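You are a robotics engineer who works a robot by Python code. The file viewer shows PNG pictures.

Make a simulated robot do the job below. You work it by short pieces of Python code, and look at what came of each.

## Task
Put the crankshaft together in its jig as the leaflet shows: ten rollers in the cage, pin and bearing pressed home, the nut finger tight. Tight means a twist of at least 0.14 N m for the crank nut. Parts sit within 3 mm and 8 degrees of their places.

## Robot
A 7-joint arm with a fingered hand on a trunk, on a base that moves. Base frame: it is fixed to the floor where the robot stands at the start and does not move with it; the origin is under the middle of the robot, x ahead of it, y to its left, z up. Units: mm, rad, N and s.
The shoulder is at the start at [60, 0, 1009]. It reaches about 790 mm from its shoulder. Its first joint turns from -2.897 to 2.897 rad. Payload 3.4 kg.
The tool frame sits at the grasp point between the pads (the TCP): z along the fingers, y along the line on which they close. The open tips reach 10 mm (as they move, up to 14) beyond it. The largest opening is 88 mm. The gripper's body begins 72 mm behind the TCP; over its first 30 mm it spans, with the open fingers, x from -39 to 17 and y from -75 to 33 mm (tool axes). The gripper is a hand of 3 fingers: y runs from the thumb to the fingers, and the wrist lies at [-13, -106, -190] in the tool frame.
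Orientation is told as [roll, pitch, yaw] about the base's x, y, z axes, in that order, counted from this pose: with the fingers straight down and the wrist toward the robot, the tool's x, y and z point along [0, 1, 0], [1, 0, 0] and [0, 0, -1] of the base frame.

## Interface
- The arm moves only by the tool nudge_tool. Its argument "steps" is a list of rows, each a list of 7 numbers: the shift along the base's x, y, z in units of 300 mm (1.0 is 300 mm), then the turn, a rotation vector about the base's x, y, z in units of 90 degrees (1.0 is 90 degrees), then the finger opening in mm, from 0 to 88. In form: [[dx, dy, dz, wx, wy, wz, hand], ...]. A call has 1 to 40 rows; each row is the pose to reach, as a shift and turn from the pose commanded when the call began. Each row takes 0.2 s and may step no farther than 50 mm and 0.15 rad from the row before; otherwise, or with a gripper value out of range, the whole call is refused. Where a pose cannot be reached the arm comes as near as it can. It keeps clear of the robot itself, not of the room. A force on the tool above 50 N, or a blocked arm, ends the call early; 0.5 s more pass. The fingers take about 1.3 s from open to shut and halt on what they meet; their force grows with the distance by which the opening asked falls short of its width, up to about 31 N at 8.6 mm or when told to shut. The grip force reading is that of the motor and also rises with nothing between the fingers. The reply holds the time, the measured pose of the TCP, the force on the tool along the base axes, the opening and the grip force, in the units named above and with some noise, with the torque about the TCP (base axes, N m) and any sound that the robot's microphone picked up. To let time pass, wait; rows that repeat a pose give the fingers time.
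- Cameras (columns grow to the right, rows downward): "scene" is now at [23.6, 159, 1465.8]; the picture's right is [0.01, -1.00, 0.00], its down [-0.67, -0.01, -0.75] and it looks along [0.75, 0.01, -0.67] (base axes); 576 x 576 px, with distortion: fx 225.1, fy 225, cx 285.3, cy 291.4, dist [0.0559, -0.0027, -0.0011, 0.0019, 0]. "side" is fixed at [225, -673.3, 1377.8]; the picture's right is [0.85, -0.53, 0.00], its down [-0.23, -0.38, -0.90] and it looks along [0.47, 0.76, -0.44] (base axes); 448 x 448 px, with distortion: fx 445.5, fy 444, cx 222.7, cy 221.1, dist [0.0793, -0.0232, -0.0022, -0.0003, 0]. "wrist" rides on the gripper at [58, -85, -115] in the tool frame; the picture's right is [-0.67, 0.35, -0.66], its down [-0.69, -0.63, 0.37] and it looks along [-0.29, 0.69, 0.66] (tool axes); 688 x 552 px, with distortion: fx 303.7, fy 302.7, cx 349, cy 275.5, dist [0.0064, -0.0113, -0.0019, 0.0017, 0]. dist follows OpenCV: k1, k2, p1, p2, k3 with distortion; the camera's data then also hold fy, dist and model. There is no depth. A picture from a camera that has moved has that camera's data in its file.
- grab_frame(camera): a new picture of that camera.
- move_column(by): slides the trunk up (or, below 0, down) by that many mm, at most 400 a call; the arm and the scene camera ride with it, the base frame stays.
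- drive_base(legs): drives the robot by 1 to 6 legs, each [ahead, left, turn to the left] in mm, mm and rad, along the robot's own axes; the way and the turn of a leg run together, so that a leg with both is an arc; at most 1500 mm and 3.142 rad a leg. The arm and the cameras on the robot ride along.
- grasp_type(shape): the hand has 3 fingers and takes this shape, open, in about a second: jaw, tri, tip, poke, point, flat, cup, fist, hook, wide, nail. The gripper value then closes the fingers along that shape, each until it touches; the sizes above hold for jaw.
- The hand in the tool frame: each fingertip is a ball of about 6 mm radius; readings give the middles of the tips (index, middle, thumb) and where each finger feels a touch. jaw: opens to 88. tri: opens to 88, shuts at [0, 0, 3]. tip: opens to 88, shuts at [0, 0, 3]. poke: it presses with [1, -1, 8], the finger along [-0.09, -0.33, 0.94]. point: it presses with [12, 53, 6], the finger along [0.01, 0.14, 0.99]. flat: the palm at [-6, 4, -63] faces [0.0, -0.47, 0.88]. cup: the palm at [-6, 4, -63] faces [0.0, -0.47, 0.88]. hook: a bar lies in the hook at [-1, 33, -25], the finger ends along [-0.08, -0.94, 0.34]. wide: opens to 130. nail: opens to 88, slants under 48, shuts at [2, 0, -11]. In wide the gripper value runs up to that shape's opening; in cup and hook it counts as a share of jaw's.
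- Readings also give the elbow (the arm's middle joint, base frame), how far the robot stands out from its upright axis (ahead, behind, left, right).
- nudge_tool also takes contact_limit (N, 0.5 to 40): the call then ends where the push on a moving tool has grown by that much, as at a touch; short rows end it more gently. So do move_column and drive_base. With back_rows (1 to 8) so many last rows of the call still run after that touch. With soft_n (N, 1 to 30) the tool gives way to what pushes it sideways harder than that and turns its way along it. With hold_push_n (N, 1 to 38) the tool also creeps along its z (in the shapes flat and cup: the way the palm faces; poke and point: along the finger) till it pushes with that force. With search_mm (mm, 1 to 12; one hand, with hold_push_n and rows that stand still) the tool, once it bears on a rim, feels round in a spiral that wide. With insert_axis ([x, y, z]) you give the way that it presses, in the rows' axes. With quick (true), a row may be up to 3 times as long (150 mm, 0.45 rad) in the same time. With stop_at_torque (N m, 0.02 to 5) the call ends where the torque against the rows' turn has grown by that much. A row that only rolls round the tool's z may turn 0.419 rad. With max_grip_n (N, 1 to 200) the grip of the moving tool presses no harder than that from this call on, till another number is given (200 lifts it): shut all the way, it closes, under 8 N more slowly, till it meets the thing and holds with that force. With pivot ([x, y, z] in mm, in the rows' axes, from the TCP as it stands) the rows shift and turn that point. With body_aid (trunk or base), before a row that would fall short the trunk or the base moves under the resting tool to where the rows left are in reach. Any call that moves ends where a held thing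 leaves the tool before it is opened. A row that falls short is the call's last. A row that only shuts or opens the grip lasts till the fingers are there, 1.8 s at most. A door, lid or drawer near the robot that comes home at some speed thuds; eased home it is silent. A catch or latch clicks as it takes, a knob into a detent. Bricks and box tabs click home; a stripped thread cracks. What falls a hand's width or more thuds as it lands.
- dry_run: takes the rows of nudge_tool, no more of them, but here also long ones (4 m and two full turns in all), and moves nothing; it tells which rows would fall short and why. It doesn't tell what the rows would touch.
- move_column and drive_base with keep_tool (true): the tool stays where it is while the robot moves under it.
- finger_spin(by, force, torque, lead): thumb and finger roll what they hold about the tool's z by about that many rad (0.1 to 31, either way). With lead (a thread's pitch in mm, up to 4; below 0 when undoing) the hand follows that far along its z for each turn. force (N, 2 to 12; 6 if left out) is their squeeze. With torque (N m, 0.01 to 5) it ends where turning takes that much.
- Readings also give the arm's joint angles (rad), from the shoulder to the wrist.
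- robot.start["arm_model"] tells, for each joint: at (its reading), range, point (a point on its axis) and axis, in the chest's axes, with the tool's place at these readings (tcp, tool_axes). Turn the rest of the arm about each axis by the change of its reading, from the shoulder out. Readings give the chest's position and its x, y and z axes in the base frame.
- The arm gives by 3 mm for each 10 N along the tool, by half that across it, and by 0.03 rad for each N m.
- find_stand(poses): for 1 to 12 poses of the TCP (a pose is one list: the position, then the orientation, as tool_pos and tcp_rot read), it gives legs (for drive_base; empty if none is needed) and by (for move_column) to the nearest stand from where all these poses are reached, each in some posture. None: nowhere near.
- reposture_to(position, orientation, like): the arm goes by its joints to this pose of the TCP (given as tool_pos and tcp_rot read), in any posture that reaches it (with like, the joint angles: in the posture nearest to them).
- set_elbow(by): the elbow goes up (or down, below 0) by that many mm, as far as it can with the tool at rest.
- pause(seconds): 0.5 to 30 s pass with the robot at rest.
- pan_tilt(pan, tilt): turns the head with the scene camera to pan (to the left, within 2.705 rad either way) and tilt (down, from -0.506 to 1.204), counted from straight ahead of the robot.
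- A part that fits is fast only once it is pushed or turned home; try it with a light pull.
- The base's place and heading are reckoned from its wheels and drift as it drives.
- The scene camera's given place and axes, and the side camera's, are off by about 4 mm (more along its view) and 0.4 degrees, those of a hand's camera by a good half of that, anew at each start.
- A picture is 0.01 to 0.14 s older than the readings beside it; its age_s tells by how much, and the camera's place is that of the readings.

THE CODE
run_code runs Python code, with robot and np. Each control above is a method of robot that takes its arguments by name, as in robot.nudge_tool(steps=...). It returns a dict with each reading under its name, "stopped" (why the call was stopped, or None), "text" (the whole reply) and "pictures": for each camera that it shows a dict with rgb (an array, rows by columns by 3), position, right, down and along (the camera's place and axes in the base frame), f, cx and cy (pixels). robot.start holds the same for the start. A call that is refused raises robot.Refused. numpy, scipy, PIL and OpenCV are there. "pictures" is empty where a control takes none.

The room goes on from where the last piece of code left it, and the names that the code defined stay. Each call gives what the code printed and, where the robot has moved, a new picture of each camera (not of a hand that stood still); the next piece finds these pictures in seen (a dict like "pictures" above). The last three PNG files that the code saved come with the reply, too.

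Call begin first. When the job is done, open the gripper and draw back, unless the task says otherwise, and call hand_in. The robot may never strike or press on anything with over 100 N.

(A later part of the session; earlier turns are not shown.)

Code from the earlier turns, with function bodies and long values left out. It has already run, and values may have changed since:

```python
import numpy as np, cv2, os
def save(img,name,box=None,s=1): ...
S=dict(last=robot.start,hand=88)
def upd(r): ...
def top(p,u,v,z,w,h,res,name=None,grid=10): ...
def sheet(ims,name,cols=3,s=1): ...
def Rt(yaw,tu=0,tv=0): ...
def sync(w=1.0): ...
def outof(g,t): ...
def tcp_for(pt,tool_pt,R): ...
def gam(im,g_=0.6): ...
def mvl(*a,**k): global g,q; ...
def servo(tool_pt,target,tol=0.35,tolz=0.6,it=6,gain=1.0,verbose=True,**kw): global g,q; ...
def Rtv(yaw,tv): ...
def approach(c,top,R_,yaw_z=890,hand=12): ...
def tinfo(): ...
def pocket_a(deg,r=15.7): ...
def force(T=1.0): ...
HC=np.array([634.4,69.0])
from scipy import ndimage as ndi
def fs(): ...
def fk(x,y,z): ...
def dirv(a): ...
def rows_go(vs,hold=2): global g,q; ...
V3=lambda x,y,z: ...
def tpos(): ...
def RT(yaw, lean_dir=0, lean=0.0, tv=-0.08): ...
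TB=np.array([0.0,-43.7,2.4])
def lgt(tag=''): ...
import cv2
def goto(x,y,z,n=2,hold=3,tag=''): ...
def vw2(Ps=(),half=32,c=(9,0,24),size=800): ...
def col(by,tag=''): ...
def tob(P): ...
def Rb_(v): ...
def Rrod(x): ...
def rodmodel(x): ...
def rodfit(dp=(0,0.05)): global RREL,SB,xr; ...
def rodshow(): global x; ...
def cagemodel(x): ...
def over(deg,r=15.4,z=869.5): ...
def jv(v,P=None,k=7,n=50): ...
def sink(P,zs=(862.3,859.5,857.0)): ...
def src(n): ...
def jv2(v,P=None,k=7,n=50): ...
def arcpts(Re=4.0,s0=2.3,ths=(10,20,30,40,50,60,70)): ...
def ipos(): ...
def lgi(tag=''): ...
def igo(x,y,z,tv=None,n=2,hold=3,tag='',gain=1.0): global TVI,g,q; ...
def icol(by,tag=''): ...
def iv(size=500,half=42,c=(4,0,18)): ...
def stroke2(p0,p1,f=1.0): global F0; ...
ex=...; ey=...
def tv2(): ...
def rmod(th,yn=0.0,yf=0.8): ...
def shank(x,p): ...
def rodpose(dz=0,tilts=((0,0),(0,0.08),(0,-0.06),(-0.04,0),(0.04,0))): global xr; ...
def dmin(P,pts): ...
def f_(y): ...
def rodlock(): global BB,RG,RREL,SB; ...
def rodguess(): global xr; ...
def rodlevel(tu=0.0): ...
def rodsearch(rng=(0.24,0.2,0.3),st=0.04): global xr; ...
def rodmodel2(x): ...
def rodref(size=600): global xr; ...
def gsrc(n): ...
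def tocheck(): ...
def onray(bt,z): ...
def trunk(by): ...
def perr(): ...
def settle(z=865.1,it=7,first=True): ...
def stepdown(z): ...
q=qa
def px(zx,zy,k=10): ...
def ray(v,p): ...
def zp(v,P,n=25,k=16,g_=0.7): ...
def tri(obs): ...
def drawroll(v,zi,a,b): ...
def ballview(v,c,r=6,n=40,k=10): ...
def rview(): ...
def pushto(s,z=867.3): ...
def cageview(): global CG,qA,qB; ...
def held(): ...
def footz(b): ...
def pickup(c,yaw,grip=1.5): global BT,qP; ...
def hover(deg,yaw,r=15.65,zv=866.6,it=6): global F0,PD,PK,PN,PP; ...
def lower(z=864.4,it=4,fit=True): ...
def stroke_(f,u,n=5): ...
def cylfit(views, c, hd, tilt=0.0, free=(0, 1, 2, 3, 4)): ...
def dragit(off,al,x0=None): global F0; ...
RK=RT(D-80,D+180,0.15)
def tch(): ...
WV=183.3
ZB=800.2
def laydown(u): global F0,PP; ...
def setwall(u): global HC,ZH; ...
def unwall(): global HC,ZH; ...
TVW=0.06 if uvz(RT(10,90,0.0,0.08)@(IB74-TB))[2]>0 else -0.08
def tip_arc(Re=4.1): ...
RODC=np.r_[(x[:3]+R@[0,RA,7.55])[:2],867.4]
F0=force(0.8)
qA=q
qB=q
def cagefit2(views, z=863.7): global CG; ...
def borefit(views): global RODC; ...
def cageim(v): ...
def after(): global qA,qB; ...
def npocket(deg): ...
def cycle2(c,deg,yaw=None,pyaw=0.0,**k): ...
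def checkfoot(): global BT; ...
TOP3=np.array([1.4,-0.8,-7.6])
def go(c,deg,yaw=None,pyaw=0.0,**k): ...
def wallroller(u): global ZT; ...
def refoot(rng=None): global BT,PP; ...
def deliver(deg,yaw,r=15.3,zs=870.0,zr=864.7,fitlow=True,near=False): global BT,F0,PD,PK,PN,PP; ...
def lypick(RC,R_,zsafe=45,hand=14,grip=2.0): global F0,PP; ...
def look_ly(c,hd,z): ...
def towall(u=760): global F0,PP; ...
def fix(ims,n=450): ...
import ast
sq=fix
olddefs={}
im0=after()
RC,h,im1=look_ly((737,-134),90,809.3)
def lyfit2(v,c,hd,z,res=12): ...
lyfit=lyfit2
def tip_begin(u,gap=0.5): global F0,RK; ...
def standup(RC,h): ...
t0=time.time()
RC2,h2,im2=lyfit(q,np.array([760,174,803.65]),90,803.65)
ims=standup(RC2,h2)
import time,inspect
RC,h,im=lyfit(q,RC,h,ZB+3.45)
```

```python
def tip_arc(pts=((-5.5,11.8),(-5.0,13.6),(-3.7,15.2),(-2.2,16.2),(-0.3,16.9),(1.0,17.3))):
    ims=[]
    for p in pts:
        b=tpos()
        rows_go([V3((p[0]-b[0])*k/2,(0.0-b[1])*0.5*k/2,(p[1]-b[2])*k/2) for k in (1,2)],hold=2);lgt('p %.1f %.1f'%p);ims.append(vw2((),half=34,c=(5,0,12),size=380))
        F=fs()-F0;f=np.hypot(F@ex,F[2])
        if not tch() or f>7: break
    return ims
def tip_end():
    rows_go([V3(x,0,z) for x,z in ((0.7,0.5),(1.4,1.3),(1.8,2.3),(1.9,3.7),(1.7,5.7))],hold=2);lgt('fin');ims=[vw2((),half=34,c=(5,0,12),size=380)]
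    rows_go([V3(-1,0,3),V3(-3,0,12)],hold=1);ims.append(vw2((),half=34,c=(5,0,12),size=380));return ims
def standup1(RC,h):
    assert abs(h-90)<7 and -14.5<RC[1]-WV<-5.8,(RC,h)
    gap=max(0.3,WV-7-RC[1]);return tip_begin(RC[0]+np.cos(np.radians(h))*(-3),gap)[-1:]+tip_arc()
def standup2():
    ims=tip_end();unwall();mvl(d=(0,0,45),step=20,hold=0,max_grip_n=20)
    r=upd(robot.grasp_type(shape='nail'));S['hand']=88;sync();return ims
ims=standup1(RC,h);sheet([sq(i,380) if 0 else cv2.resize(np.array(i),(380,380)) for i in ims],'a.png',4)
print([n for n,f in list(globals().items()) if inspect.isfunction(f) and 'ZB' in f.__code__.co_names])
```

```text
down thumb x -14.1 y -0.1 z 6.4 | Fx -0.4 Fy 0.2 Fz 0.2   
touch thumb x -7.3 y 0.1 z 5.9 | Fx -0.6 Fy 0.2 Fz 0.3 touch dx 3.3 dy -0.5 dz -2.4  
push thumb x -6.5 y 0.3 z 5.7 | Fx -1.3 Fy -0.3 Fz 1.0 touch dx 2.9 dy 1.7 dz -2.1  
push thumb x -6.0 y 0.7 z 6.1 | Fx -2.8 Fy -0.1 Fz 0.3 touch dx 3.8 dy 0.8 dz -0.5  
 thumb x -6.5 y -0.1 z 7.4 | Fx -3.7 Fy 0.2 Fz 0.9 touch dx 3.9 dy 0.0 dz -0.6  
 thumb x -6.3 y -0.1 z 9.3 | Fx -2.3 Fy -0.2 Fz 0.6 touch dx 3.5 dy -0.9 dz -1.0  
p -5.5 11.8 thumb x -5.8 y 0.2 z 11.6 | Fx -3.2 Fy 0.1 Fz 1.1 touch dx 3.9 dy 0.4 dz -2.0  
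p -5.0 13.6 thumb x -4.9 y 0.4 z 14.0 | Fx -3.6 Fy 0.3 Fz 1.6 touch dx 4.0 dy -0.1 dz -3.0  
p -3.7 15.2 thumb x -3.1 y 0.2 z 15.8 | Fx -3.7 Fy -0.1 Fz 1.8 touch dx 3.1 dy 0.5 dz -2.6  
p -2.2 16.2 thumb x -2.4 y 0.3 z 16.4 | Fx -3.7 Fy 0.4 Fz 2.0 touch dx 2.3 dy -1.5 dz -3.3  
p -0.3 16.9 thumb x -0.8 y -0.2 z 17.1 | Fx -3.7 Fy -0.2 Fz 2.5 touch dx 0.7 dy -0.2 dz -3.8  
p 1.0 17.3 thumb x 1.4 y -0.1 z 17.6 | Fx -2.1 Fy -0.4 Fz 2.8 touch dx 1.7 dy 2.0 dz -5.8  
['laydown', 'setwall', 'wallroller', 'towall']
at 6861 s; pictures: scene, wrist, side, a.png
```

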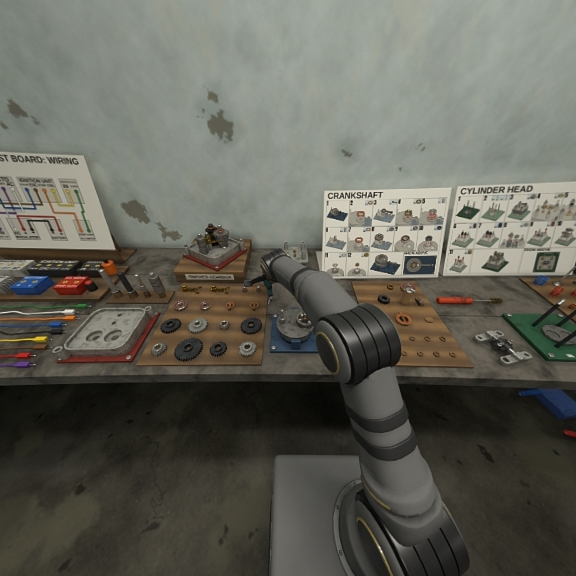

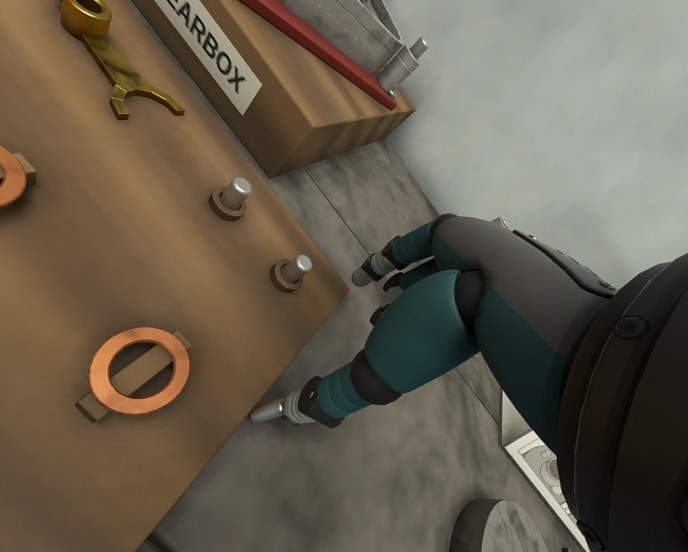

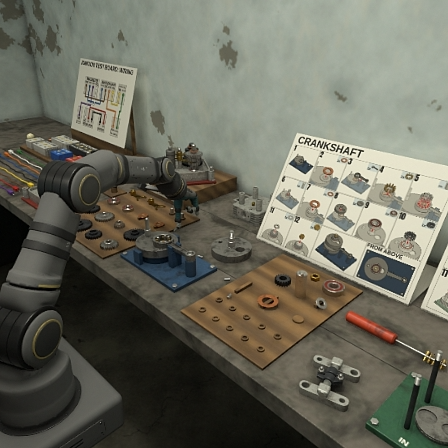

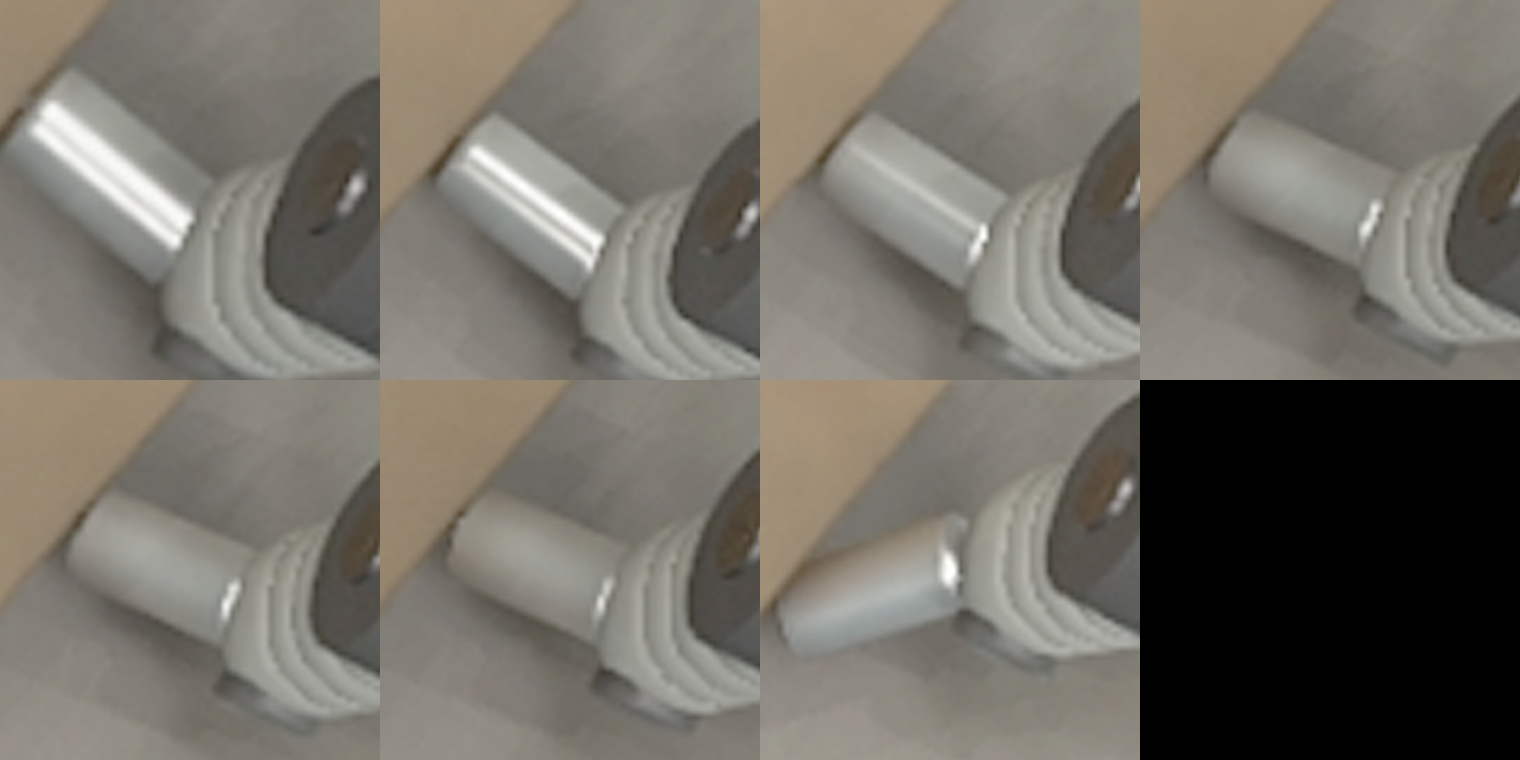

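```python
print(HC,ex,tpos())
t1=np.array(gam(top(q,HC[0],HC[1]+5,ZB+0.5,40,40,14,grid=5),0.8));t2=np.array(gam(top(q,HC[0],HC[1]+5,ZB+13.5,40,40,14,grid=5),0.8))
sheet([t1,t2],'a.png',2)
```

```text
[762.01 170.95] [0. 1. 0.] [ 1.38 -0.13 17.56]
at 6861 s; pictures: a.png
```

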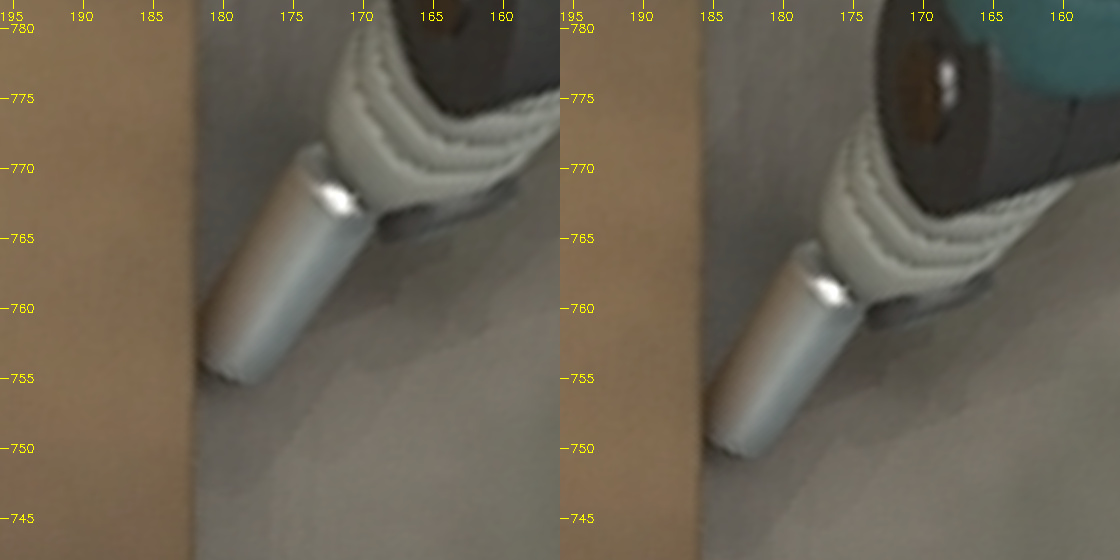

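```python
print(ey)
ims=[]
for k in range(2):
    rows_go([np.array([-0.9,0.5,0.15]),np.array([-1.8,1.0,0.3])],hold=2);lgt('up')
    t1=np.array(gam(top(q,HC[0],HC[1]+5,ZB+0.5,40,40,11,grid=5),0.8));t2=np.array(gam(top(q,HC[0],HC[1]+5,ZB+13.5,40,40,11,grid=5),0.8));ims+=[t1,t2]
sheet(ims,'a.png',4)
```

```text
[-1.  0.  0.]
up thumb x 2.8 y 0.8 z 18.2 | Fx -1.6 Fy -1.0 Fz 3.9 touch dx 0.9 dy 3.5 dz -4.5  
up thumb x 4.7 y 3.3 z 19.3 | Fx -1.9 Fy -0.7 Fz 3.8 touch dx 1.4 dy 0.6 dz -6.2
at 6864 s; pictures: scene, wrist, side, a.png
```

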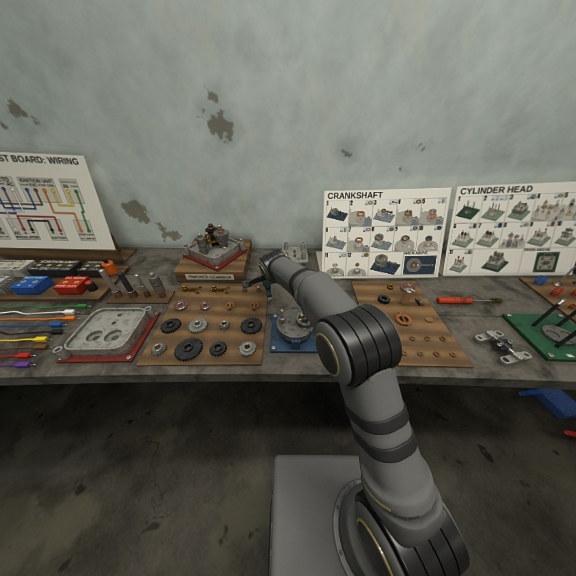

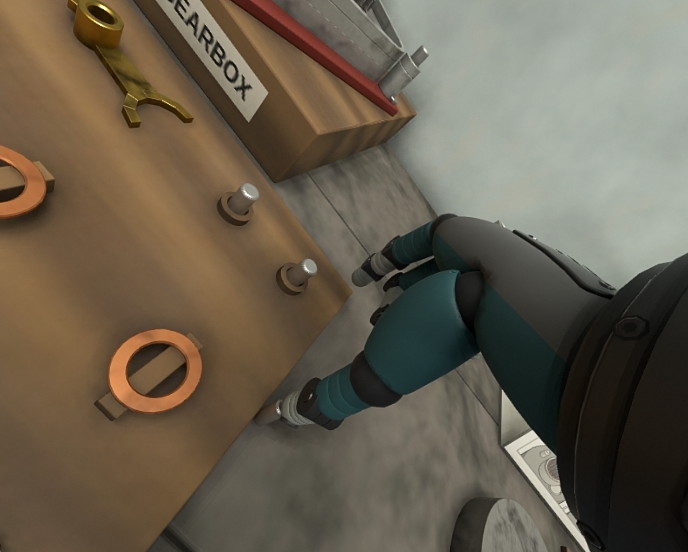

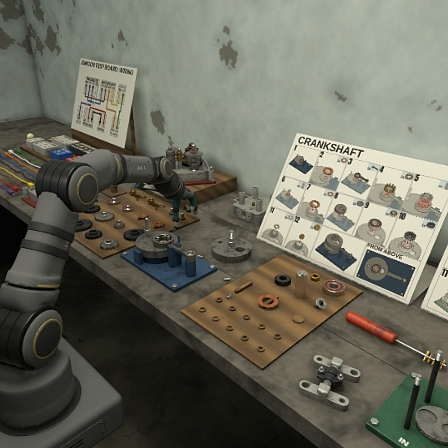

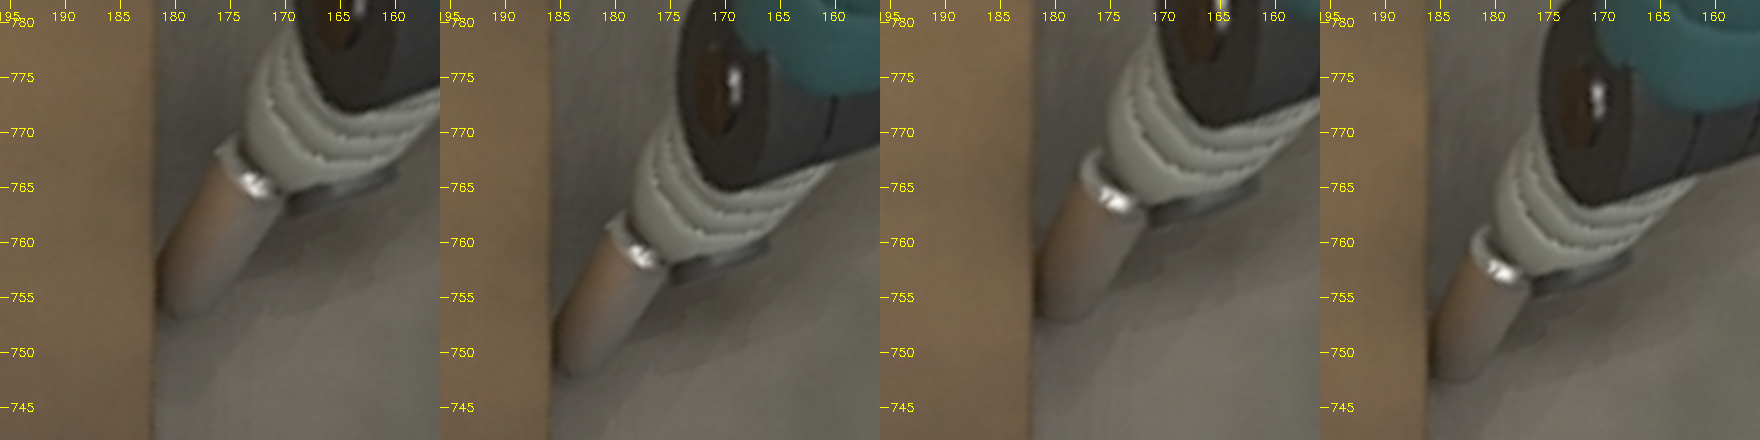

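```python
rows_go([np.array(p) for p in ((-0.6,0,0.4),(-1.2,0,1.0),(-1.6,0,1.8),(-1.8,0,3.0),(-1.8,0,5))],hold=2);lgt('fin')
rows_go([V3(-1,0,3),V3(-3,0,12)],hold=1);unwall();mvl(d=(0,0,45),step=20,hold=0,max_grip_n=20)
r=upd(robot.grasp_type(shape='nail'));S['hand']=88;sync()
c,im=wallroller(756); save(im,'a.png')
```

```text
fin thumb x 4.3 y 5.3 z 21.6 | Fx -0.1 Fy 0.2 Fz -0.3   
wall roller [754.88 179.22 814.1 ] 0.18472222462382307 0.1595607929821846
at 6872 s; pictures: scene, wrist, side, a.png
```

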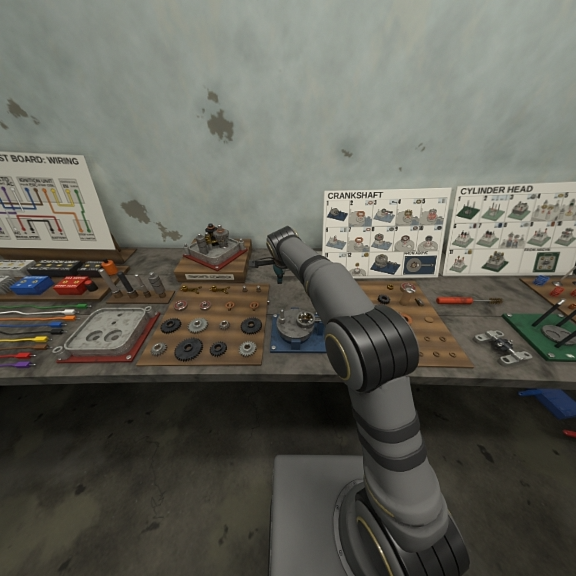

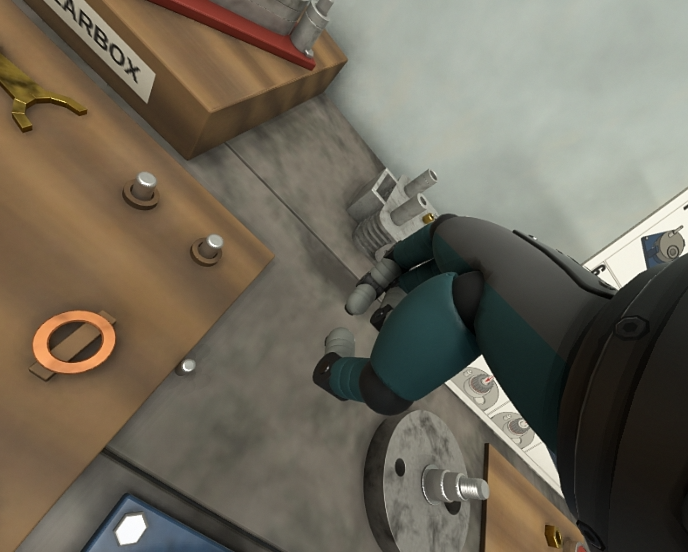

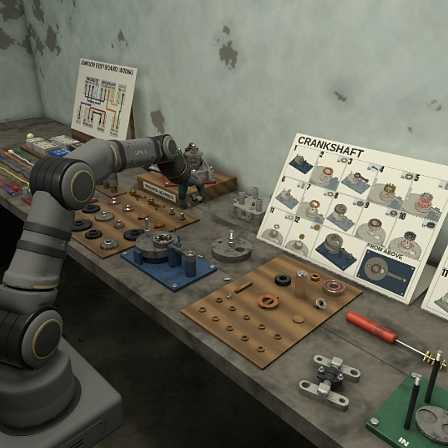

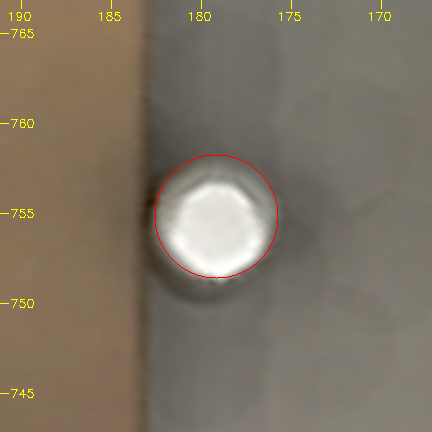

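```python
ok=go(c,72.5,yaw=60,pyaw=0.2)
if ok:
    im=after();save(im,'b.png')
```

```text
pick err [-0.15 -0.12 -0.25] top in tool [ 1.32 -0.97 -7.35] sig 0.20
  t 6881.6 gap 2.8 grip 2.0 tips [ 3.   7.  -9.4] [  2.8  -7.9 -11.8] touch [[1.7, 3.4, -6.8], None, [1.1, -3.9, -6.1]] F [0.17, 0.18, 1.15] 
  t 6882.5 gap 2.8 grip 2.3 tips [ 3.   7.  -9.4] [  2.8  -7.9 -11.8] touch [[1.9, 3.1, -6.2], None, [1.9, -3.6, -5.1]] F [0.1, 0.3, 0.4] 
  t 6886.0 gap 2.1 grip 2.1 tips [  3.9   6.3 -10.2] [  2.4  -7.9 -11.5] touch [[1.7, 1.9, -5.7], None, [1.7, -4.2, -5.2]] F [-0.2, -0.2, 0.7] 
  foot [ 1.93 -0.53  6.9 ] score 21.6 med 9.5
BT [ 2.01 -0.65  6.73]
 settle er -0.44 et 0.38 z 870.48 gap 1.8 foot [ 3.14 -1.08]
 settle er 0.87 et 0.41 z 870.09 gap 1.0 foot [ 2.44 -2.08]
 settle er -0.40 et 0.12 z 870.50 gap 1.4 foot [ 2.62 -1.42]
 settle er -0.40 et -0.64 z 869.92 gap 1.4 foot [ 2.69 -1.42]
 settle er 0.64 et 0.92 z 870.77 gap 1.4 foot [ 2.6  -1.48]
 settle er 0.25 et -0.28 z 870.22 gap 1.4 foot [ 2.59 -1.48]
 low er 0.22 et 0.08 z 864.46 gap 1.4 foot [ 2.48 -1.68]
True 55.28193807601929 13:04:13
RODC [635.05  68.43 867.4 ] (260, 0.23668555649328227)
CG [634.63  68.57] -17.5 (coarse -17)
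at 6904 s; pictures: scene, wrist, side, a.png, b.png
```

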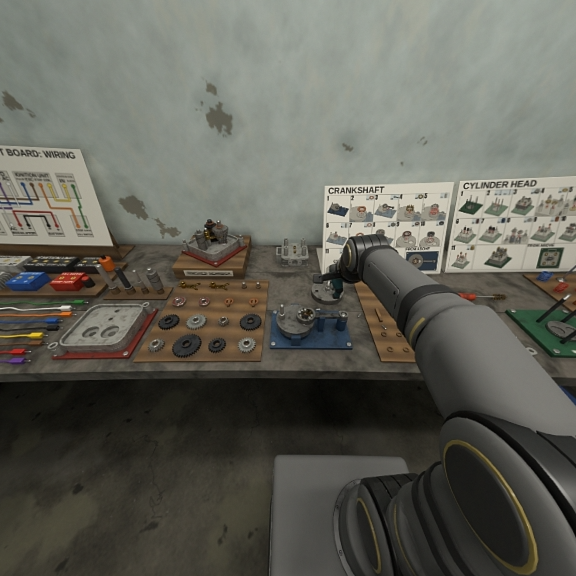

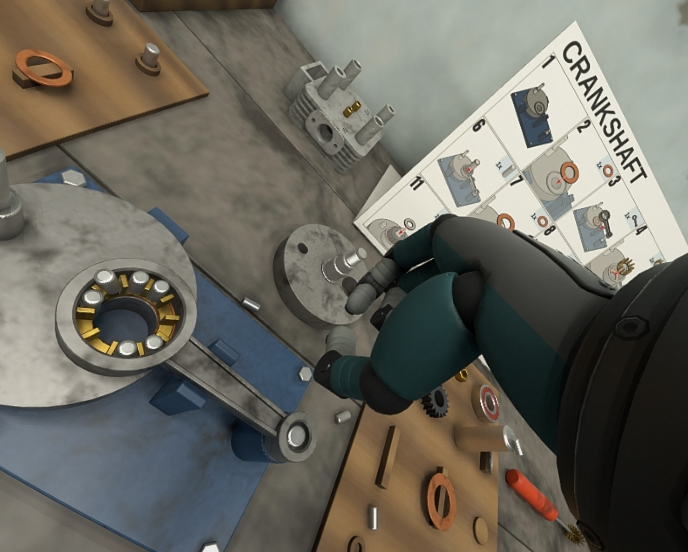

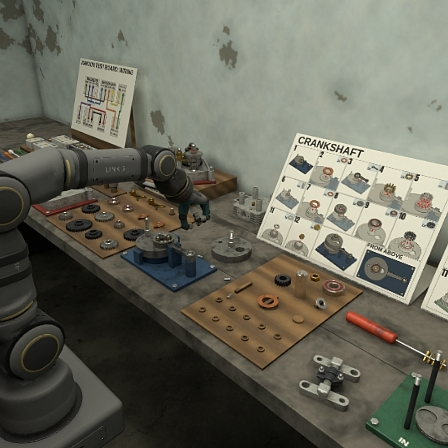

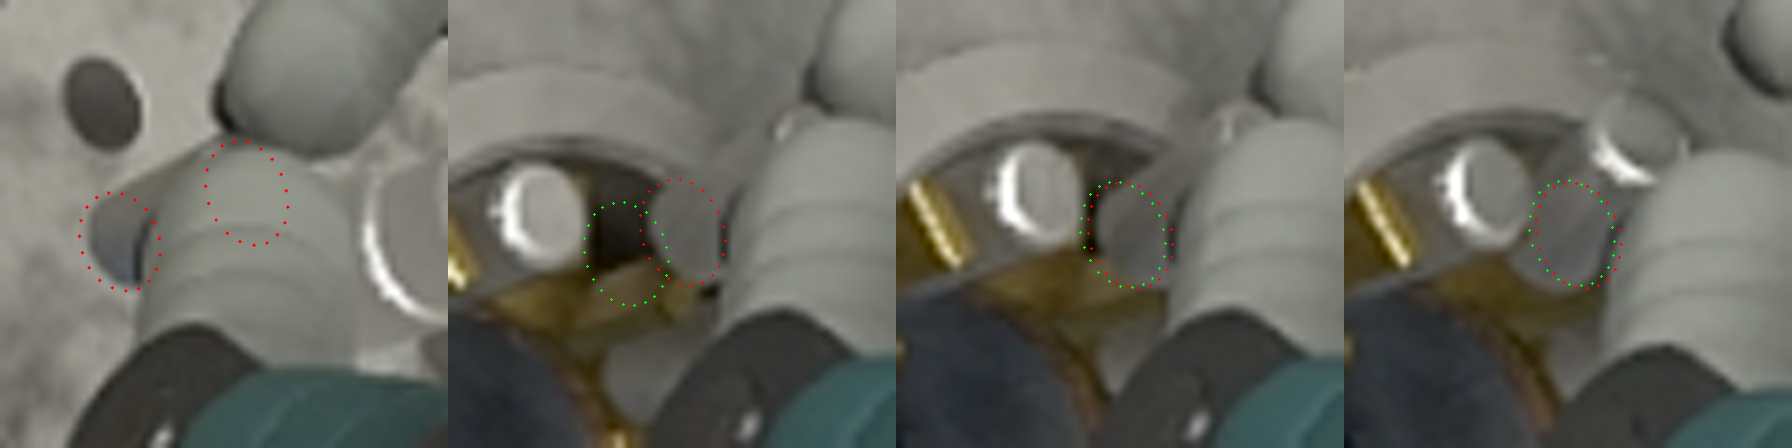

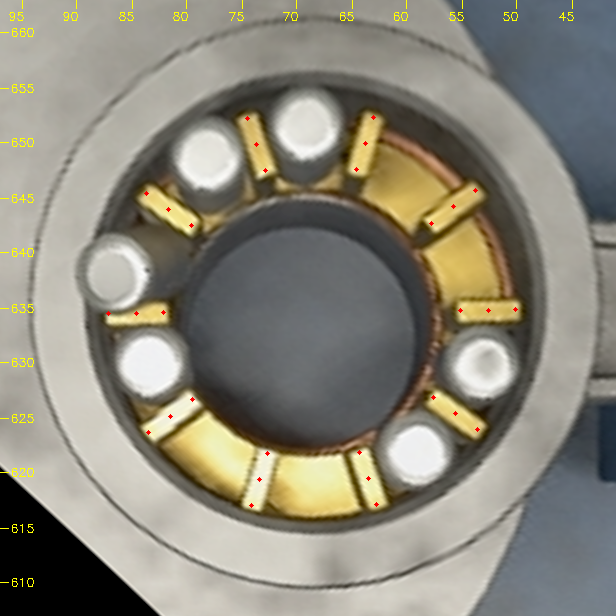

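```python
PK=pocket_a(72.5,15.7);print(PK)
mvl((690,60,915),Rt(0.9,0,0),step=25,astep=0.14);qC=q
ims=[]
for v in (qA,qB,qC):
    im,o=zp(v,np.r_[PK,869],30,10);ims.append(im);print(o)
sheet(ims,'a.png',3)
```

```text
[639.35  83.54]
(51, 347, 10)
(82, 249, 10)
(172, 274, 10)
at 6906 s; pictures: scene, wrist, side, a.png
```

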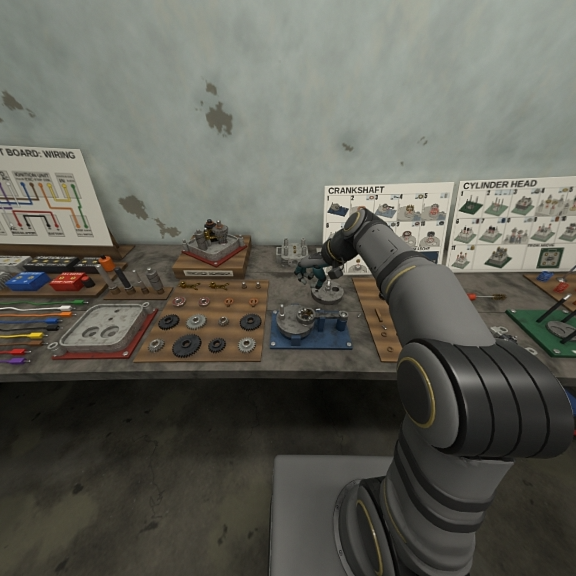

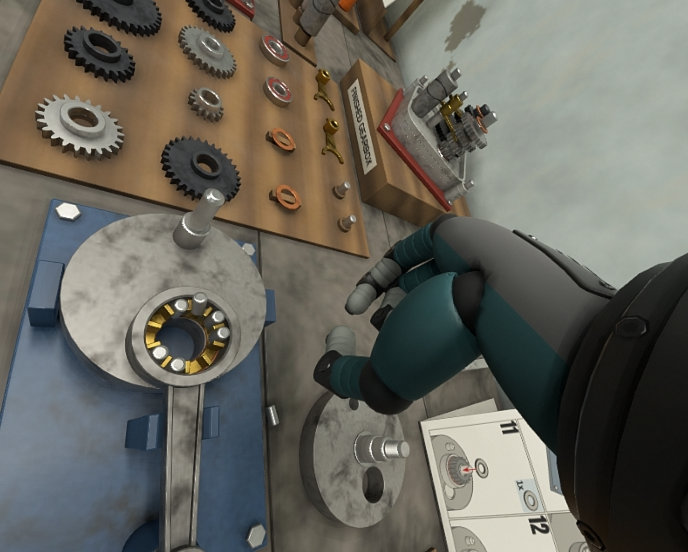

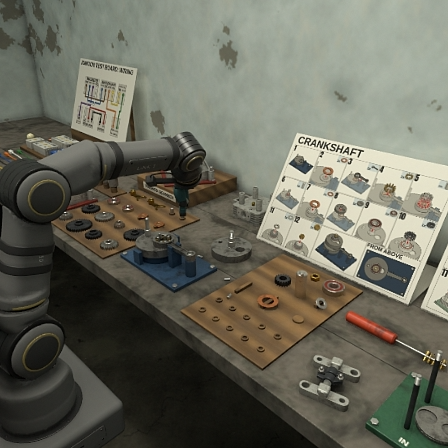

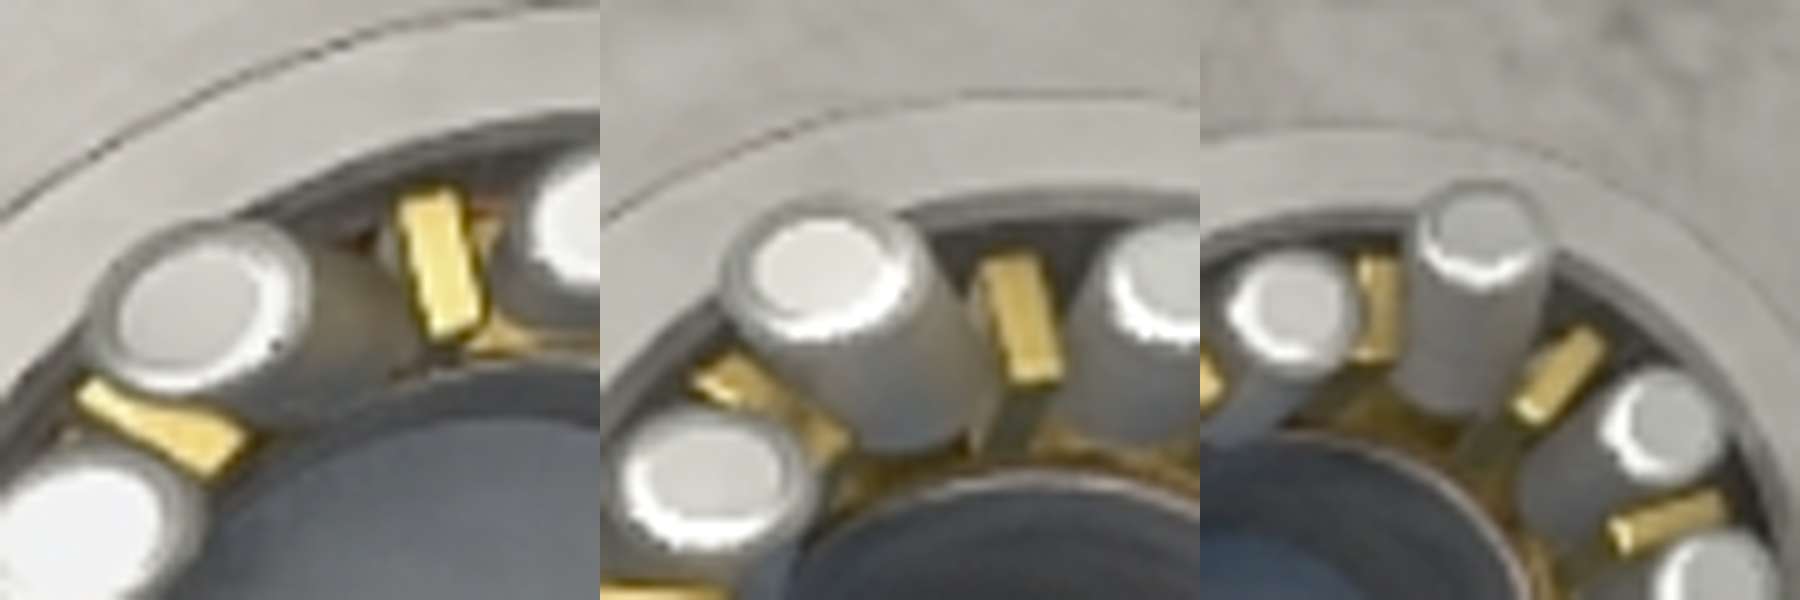

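```python
TP=tri([(qA,(51,347,10),(195,303)),(qB,(82,249,10),(222,265)),(qC,(172,274,10),(281,225))]);print(TP)
a0=TP-np.r_[PK+[0.5,-1.5],TP[2]-13];a0/=np.linalg.norm(a0)
x,out=cylfit([qA,qB,qC],TP-7*a0,np.degrees(np.arctan2(a0[1],a0[0])),np.degrees(np.arcsin(a0[2])))
a=np.array([np.cos(x[3])*np.cos(x[4]),np.sin(x[3])*np.cos(x[4]),np.sin(x[4])]);PD=dirv(72.5)[:2];PN=np.array([-PD[1],PD[0]])
for P in (TP,x[:3]+7*a,x[:3]-7*a): print(P,'r %.2f t %.2f'%((P[:2]-RODC[:2])@PD,(P[:2]-PK)@PN))
sheet(out,'a.png',3)
```

```text
[636.83  86.19 873.76]
cyl [638.04  84.11 868.33] [129.4  68.4] 1.87
[636.83  86.19 873.76] r 17.47 t 3.20
[636.4   86.1  874.84] r 17.26 t 3.58
[639.67  82.13 861.82] r 14.45 t -0.74
at 6906 s; pictures: a.png
```

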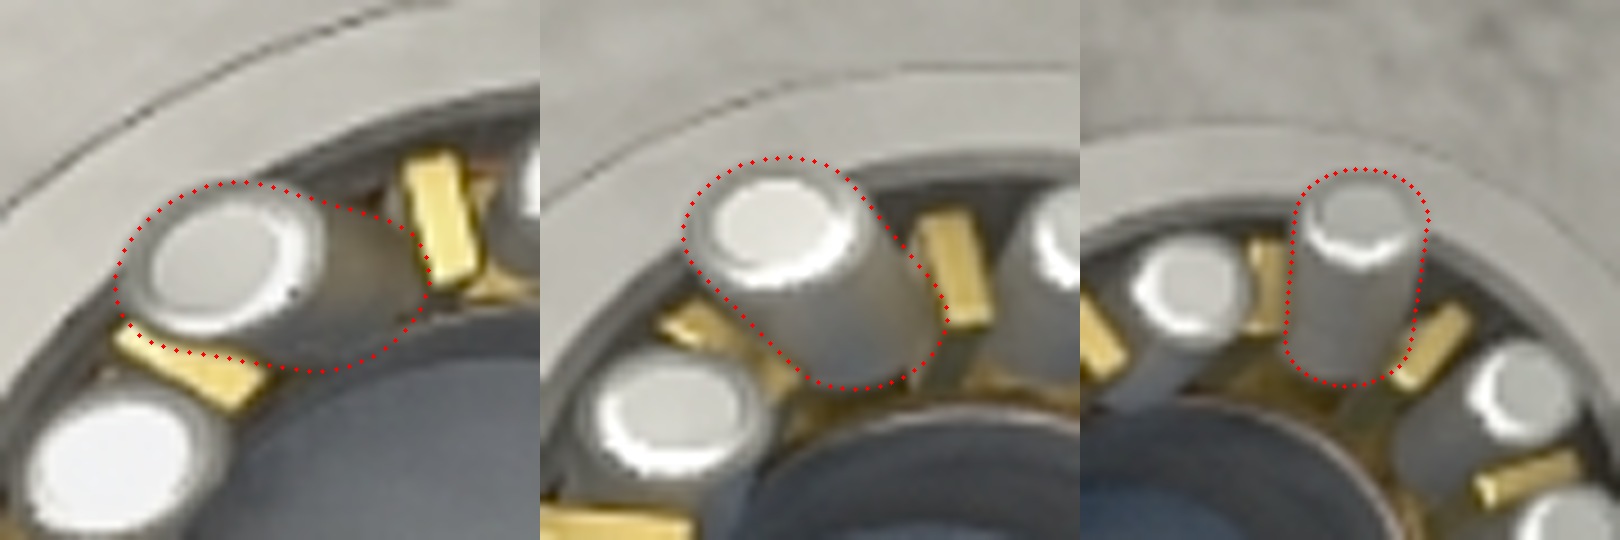

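```python
ZT=873.0;cT=RODC[:2]+PD*17.0+PN*2.3;R_=Rt(np.radians(-17.5),0,-0.02)
print(TOP3)
t=approach(cT,TOP3,R_,yaw_z=905,hand=14);tinfo()
a=zp(q,TP,32,9)[0]; save(a,'a.png')
```

```text
[ 1.4 -0.8 -7.6]
pick err [ 0.07  0.36 -0.2 ] top in tool [ 1.77 -0.84 -7.4 ] sig 0.07
  t 6916.2 gap 14.1 grip 0.1 tips [  1.9  13.4 -10. ] [  1.6 -13.6 -12.1] touch None F [0.02, -0.1, 0.25] 
at 6916 s; pictures: scene, wrist, side, a.png
```

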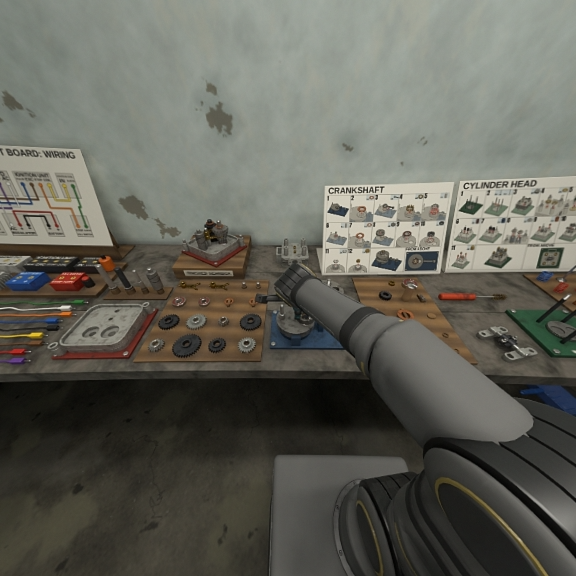

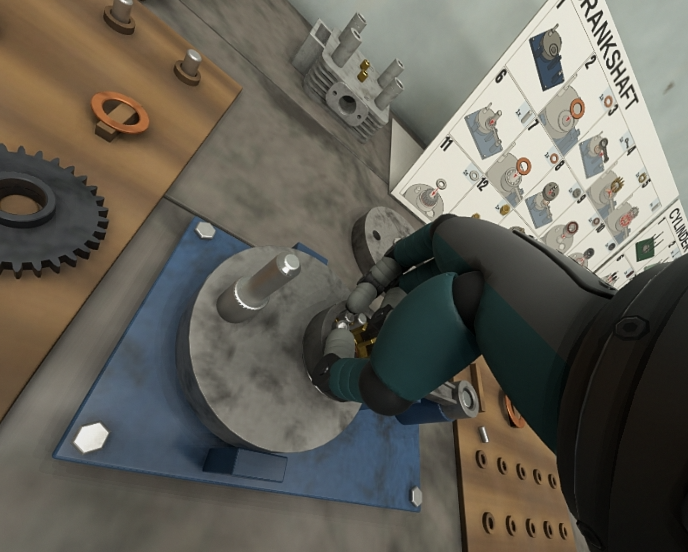

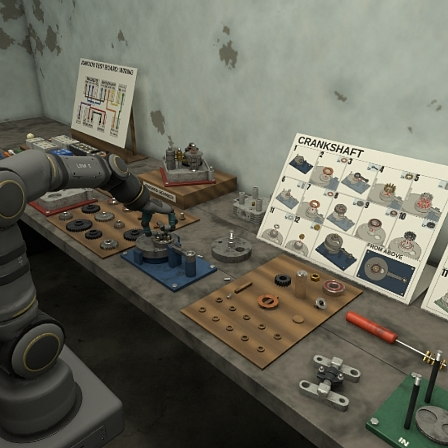

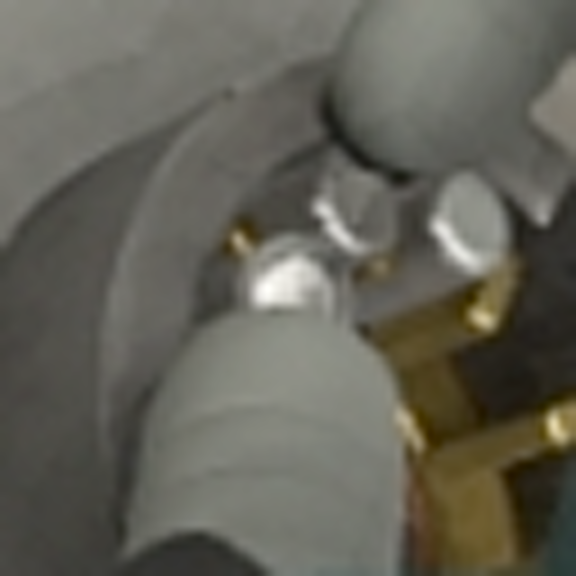

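```python
F0=fs();ims=[]
mvl(hand=0,max_grip_n=2.0,hold=5);tinfo();ims.append(zp(q,TP,32,7)[0])
if held():
    T=np.r_[RODC[:2]+PD*15.8+PN*0.0,872.8]
    for k in range(3):
        e=T-outof(q,TOP3);e[2]=min(e[2],0)
        if np.hypot(*e[:2])<0.45: break
        mvl(d=e*0.8,step=0.9,w=0.1);p=outof(q,TOP3);print('r %.2f t %.2f z %.2f'%((p[:2]-RODC[:2])@PD,(p[:2]-PK)@PN,p[2]),(fs()-F0).round(1),S['last']['finger_gap'],held());ims.append(zp(q,TP,32,7)[0])
        if not held(): break
sheet(ims,'a.png',4)
```

```text
t 6918.1 gap 0.2 grip 2.5 tips [  2.8   3.  -10.1] [  2.5  -5.1 -11.2] touch None F [-0.06, -0.02, 0.0]
at 6918 s; pictures: scene, wrist, side, a.png
```

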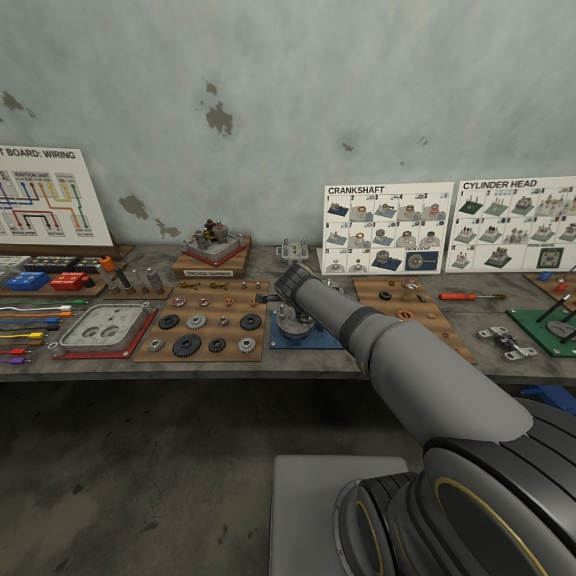

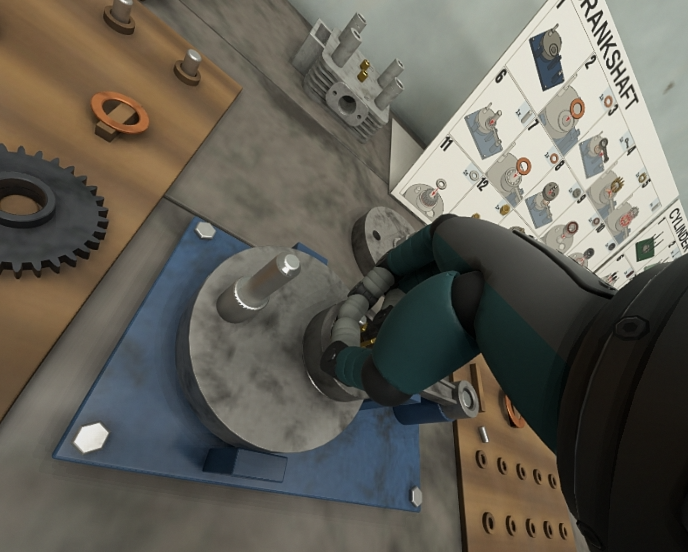

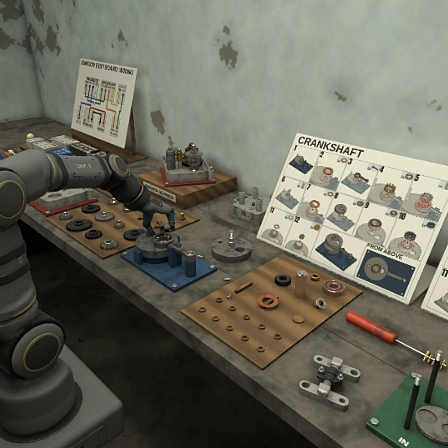

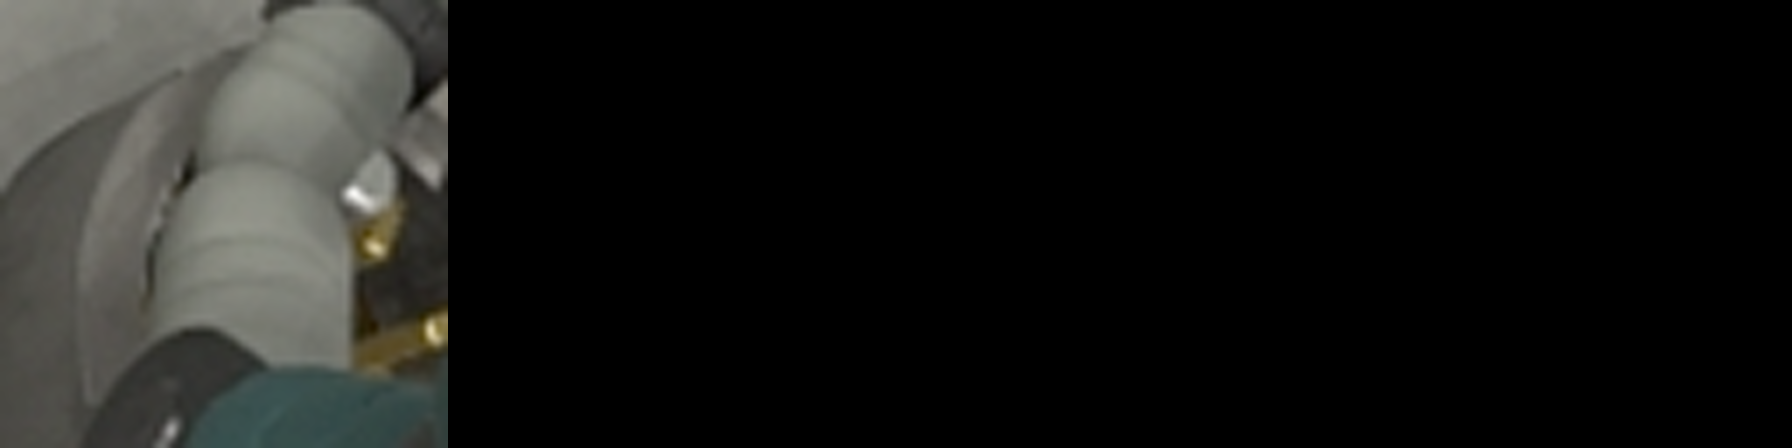

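```python
im=after(); save(im,'b.png')
```

```text
RODC [635.    68.43 867.4 ] (263, 0.13924342289572894)
CG [634.61  68.56] -17.5 (coarse -17)
at 6922 s; pictures: scene, wrist, side, b.png
```

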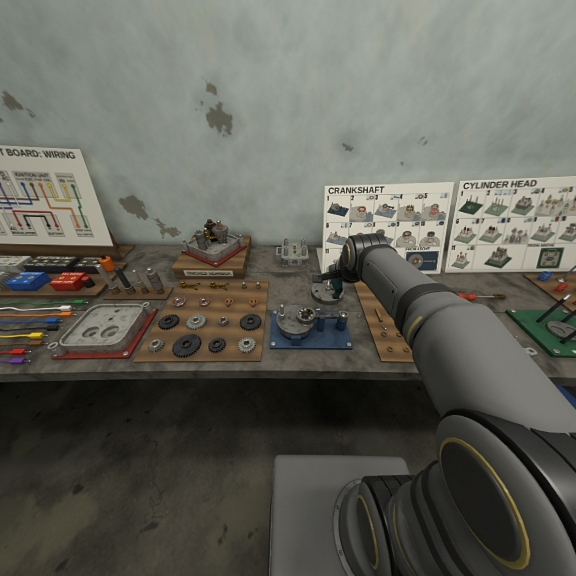

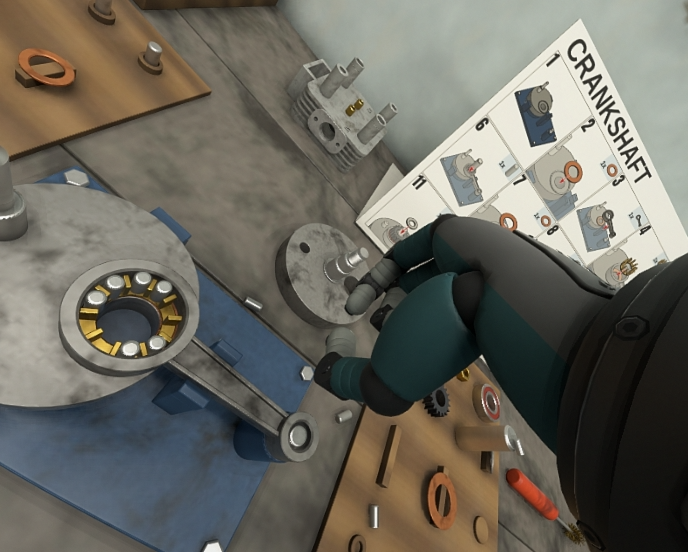

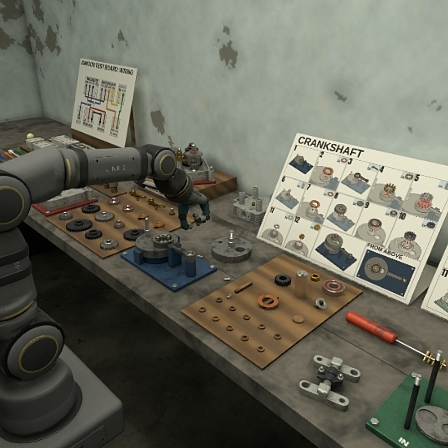

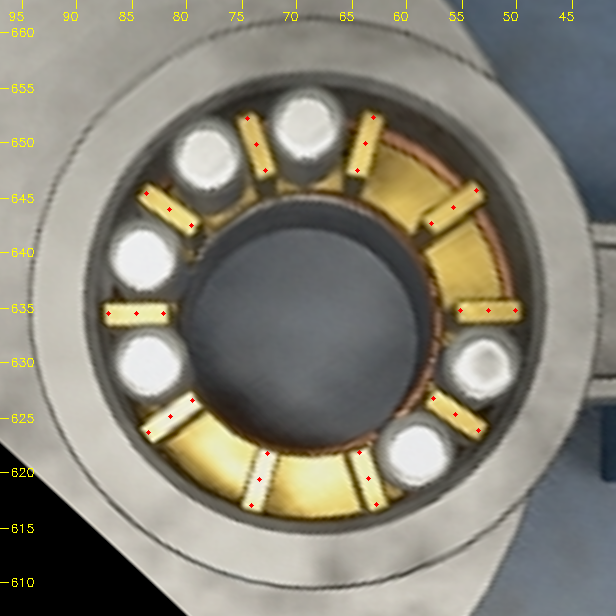

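```python
RC,h,im=look_ly(np.array([685,-98,803.65]),-38,803.65);v1=q
mvl((745,-205,910),step=40);v2=q
t1=np.array(gam(top(v2,680,-165,814.4,130,130,6,grid=10),0.8));t2=np.array(gam(top(v1,680,-165,814.4,130,130,6,grid=10),0.8))
sheet([t1,t2],'a.png',2);save(im,'b.png');print(RC,h,v1['sig'],v2['sig'])
```

```text
lying [686.29 -97.45] head -41.6
lying [686.29 -97.45] head -41.5
[686.29 -97.45 803.65] -41.52645917898582 0.05303680046379909 0.06670832727788767
at 6924 s; pictures: scene, wrist, side, a.png, b.png
```

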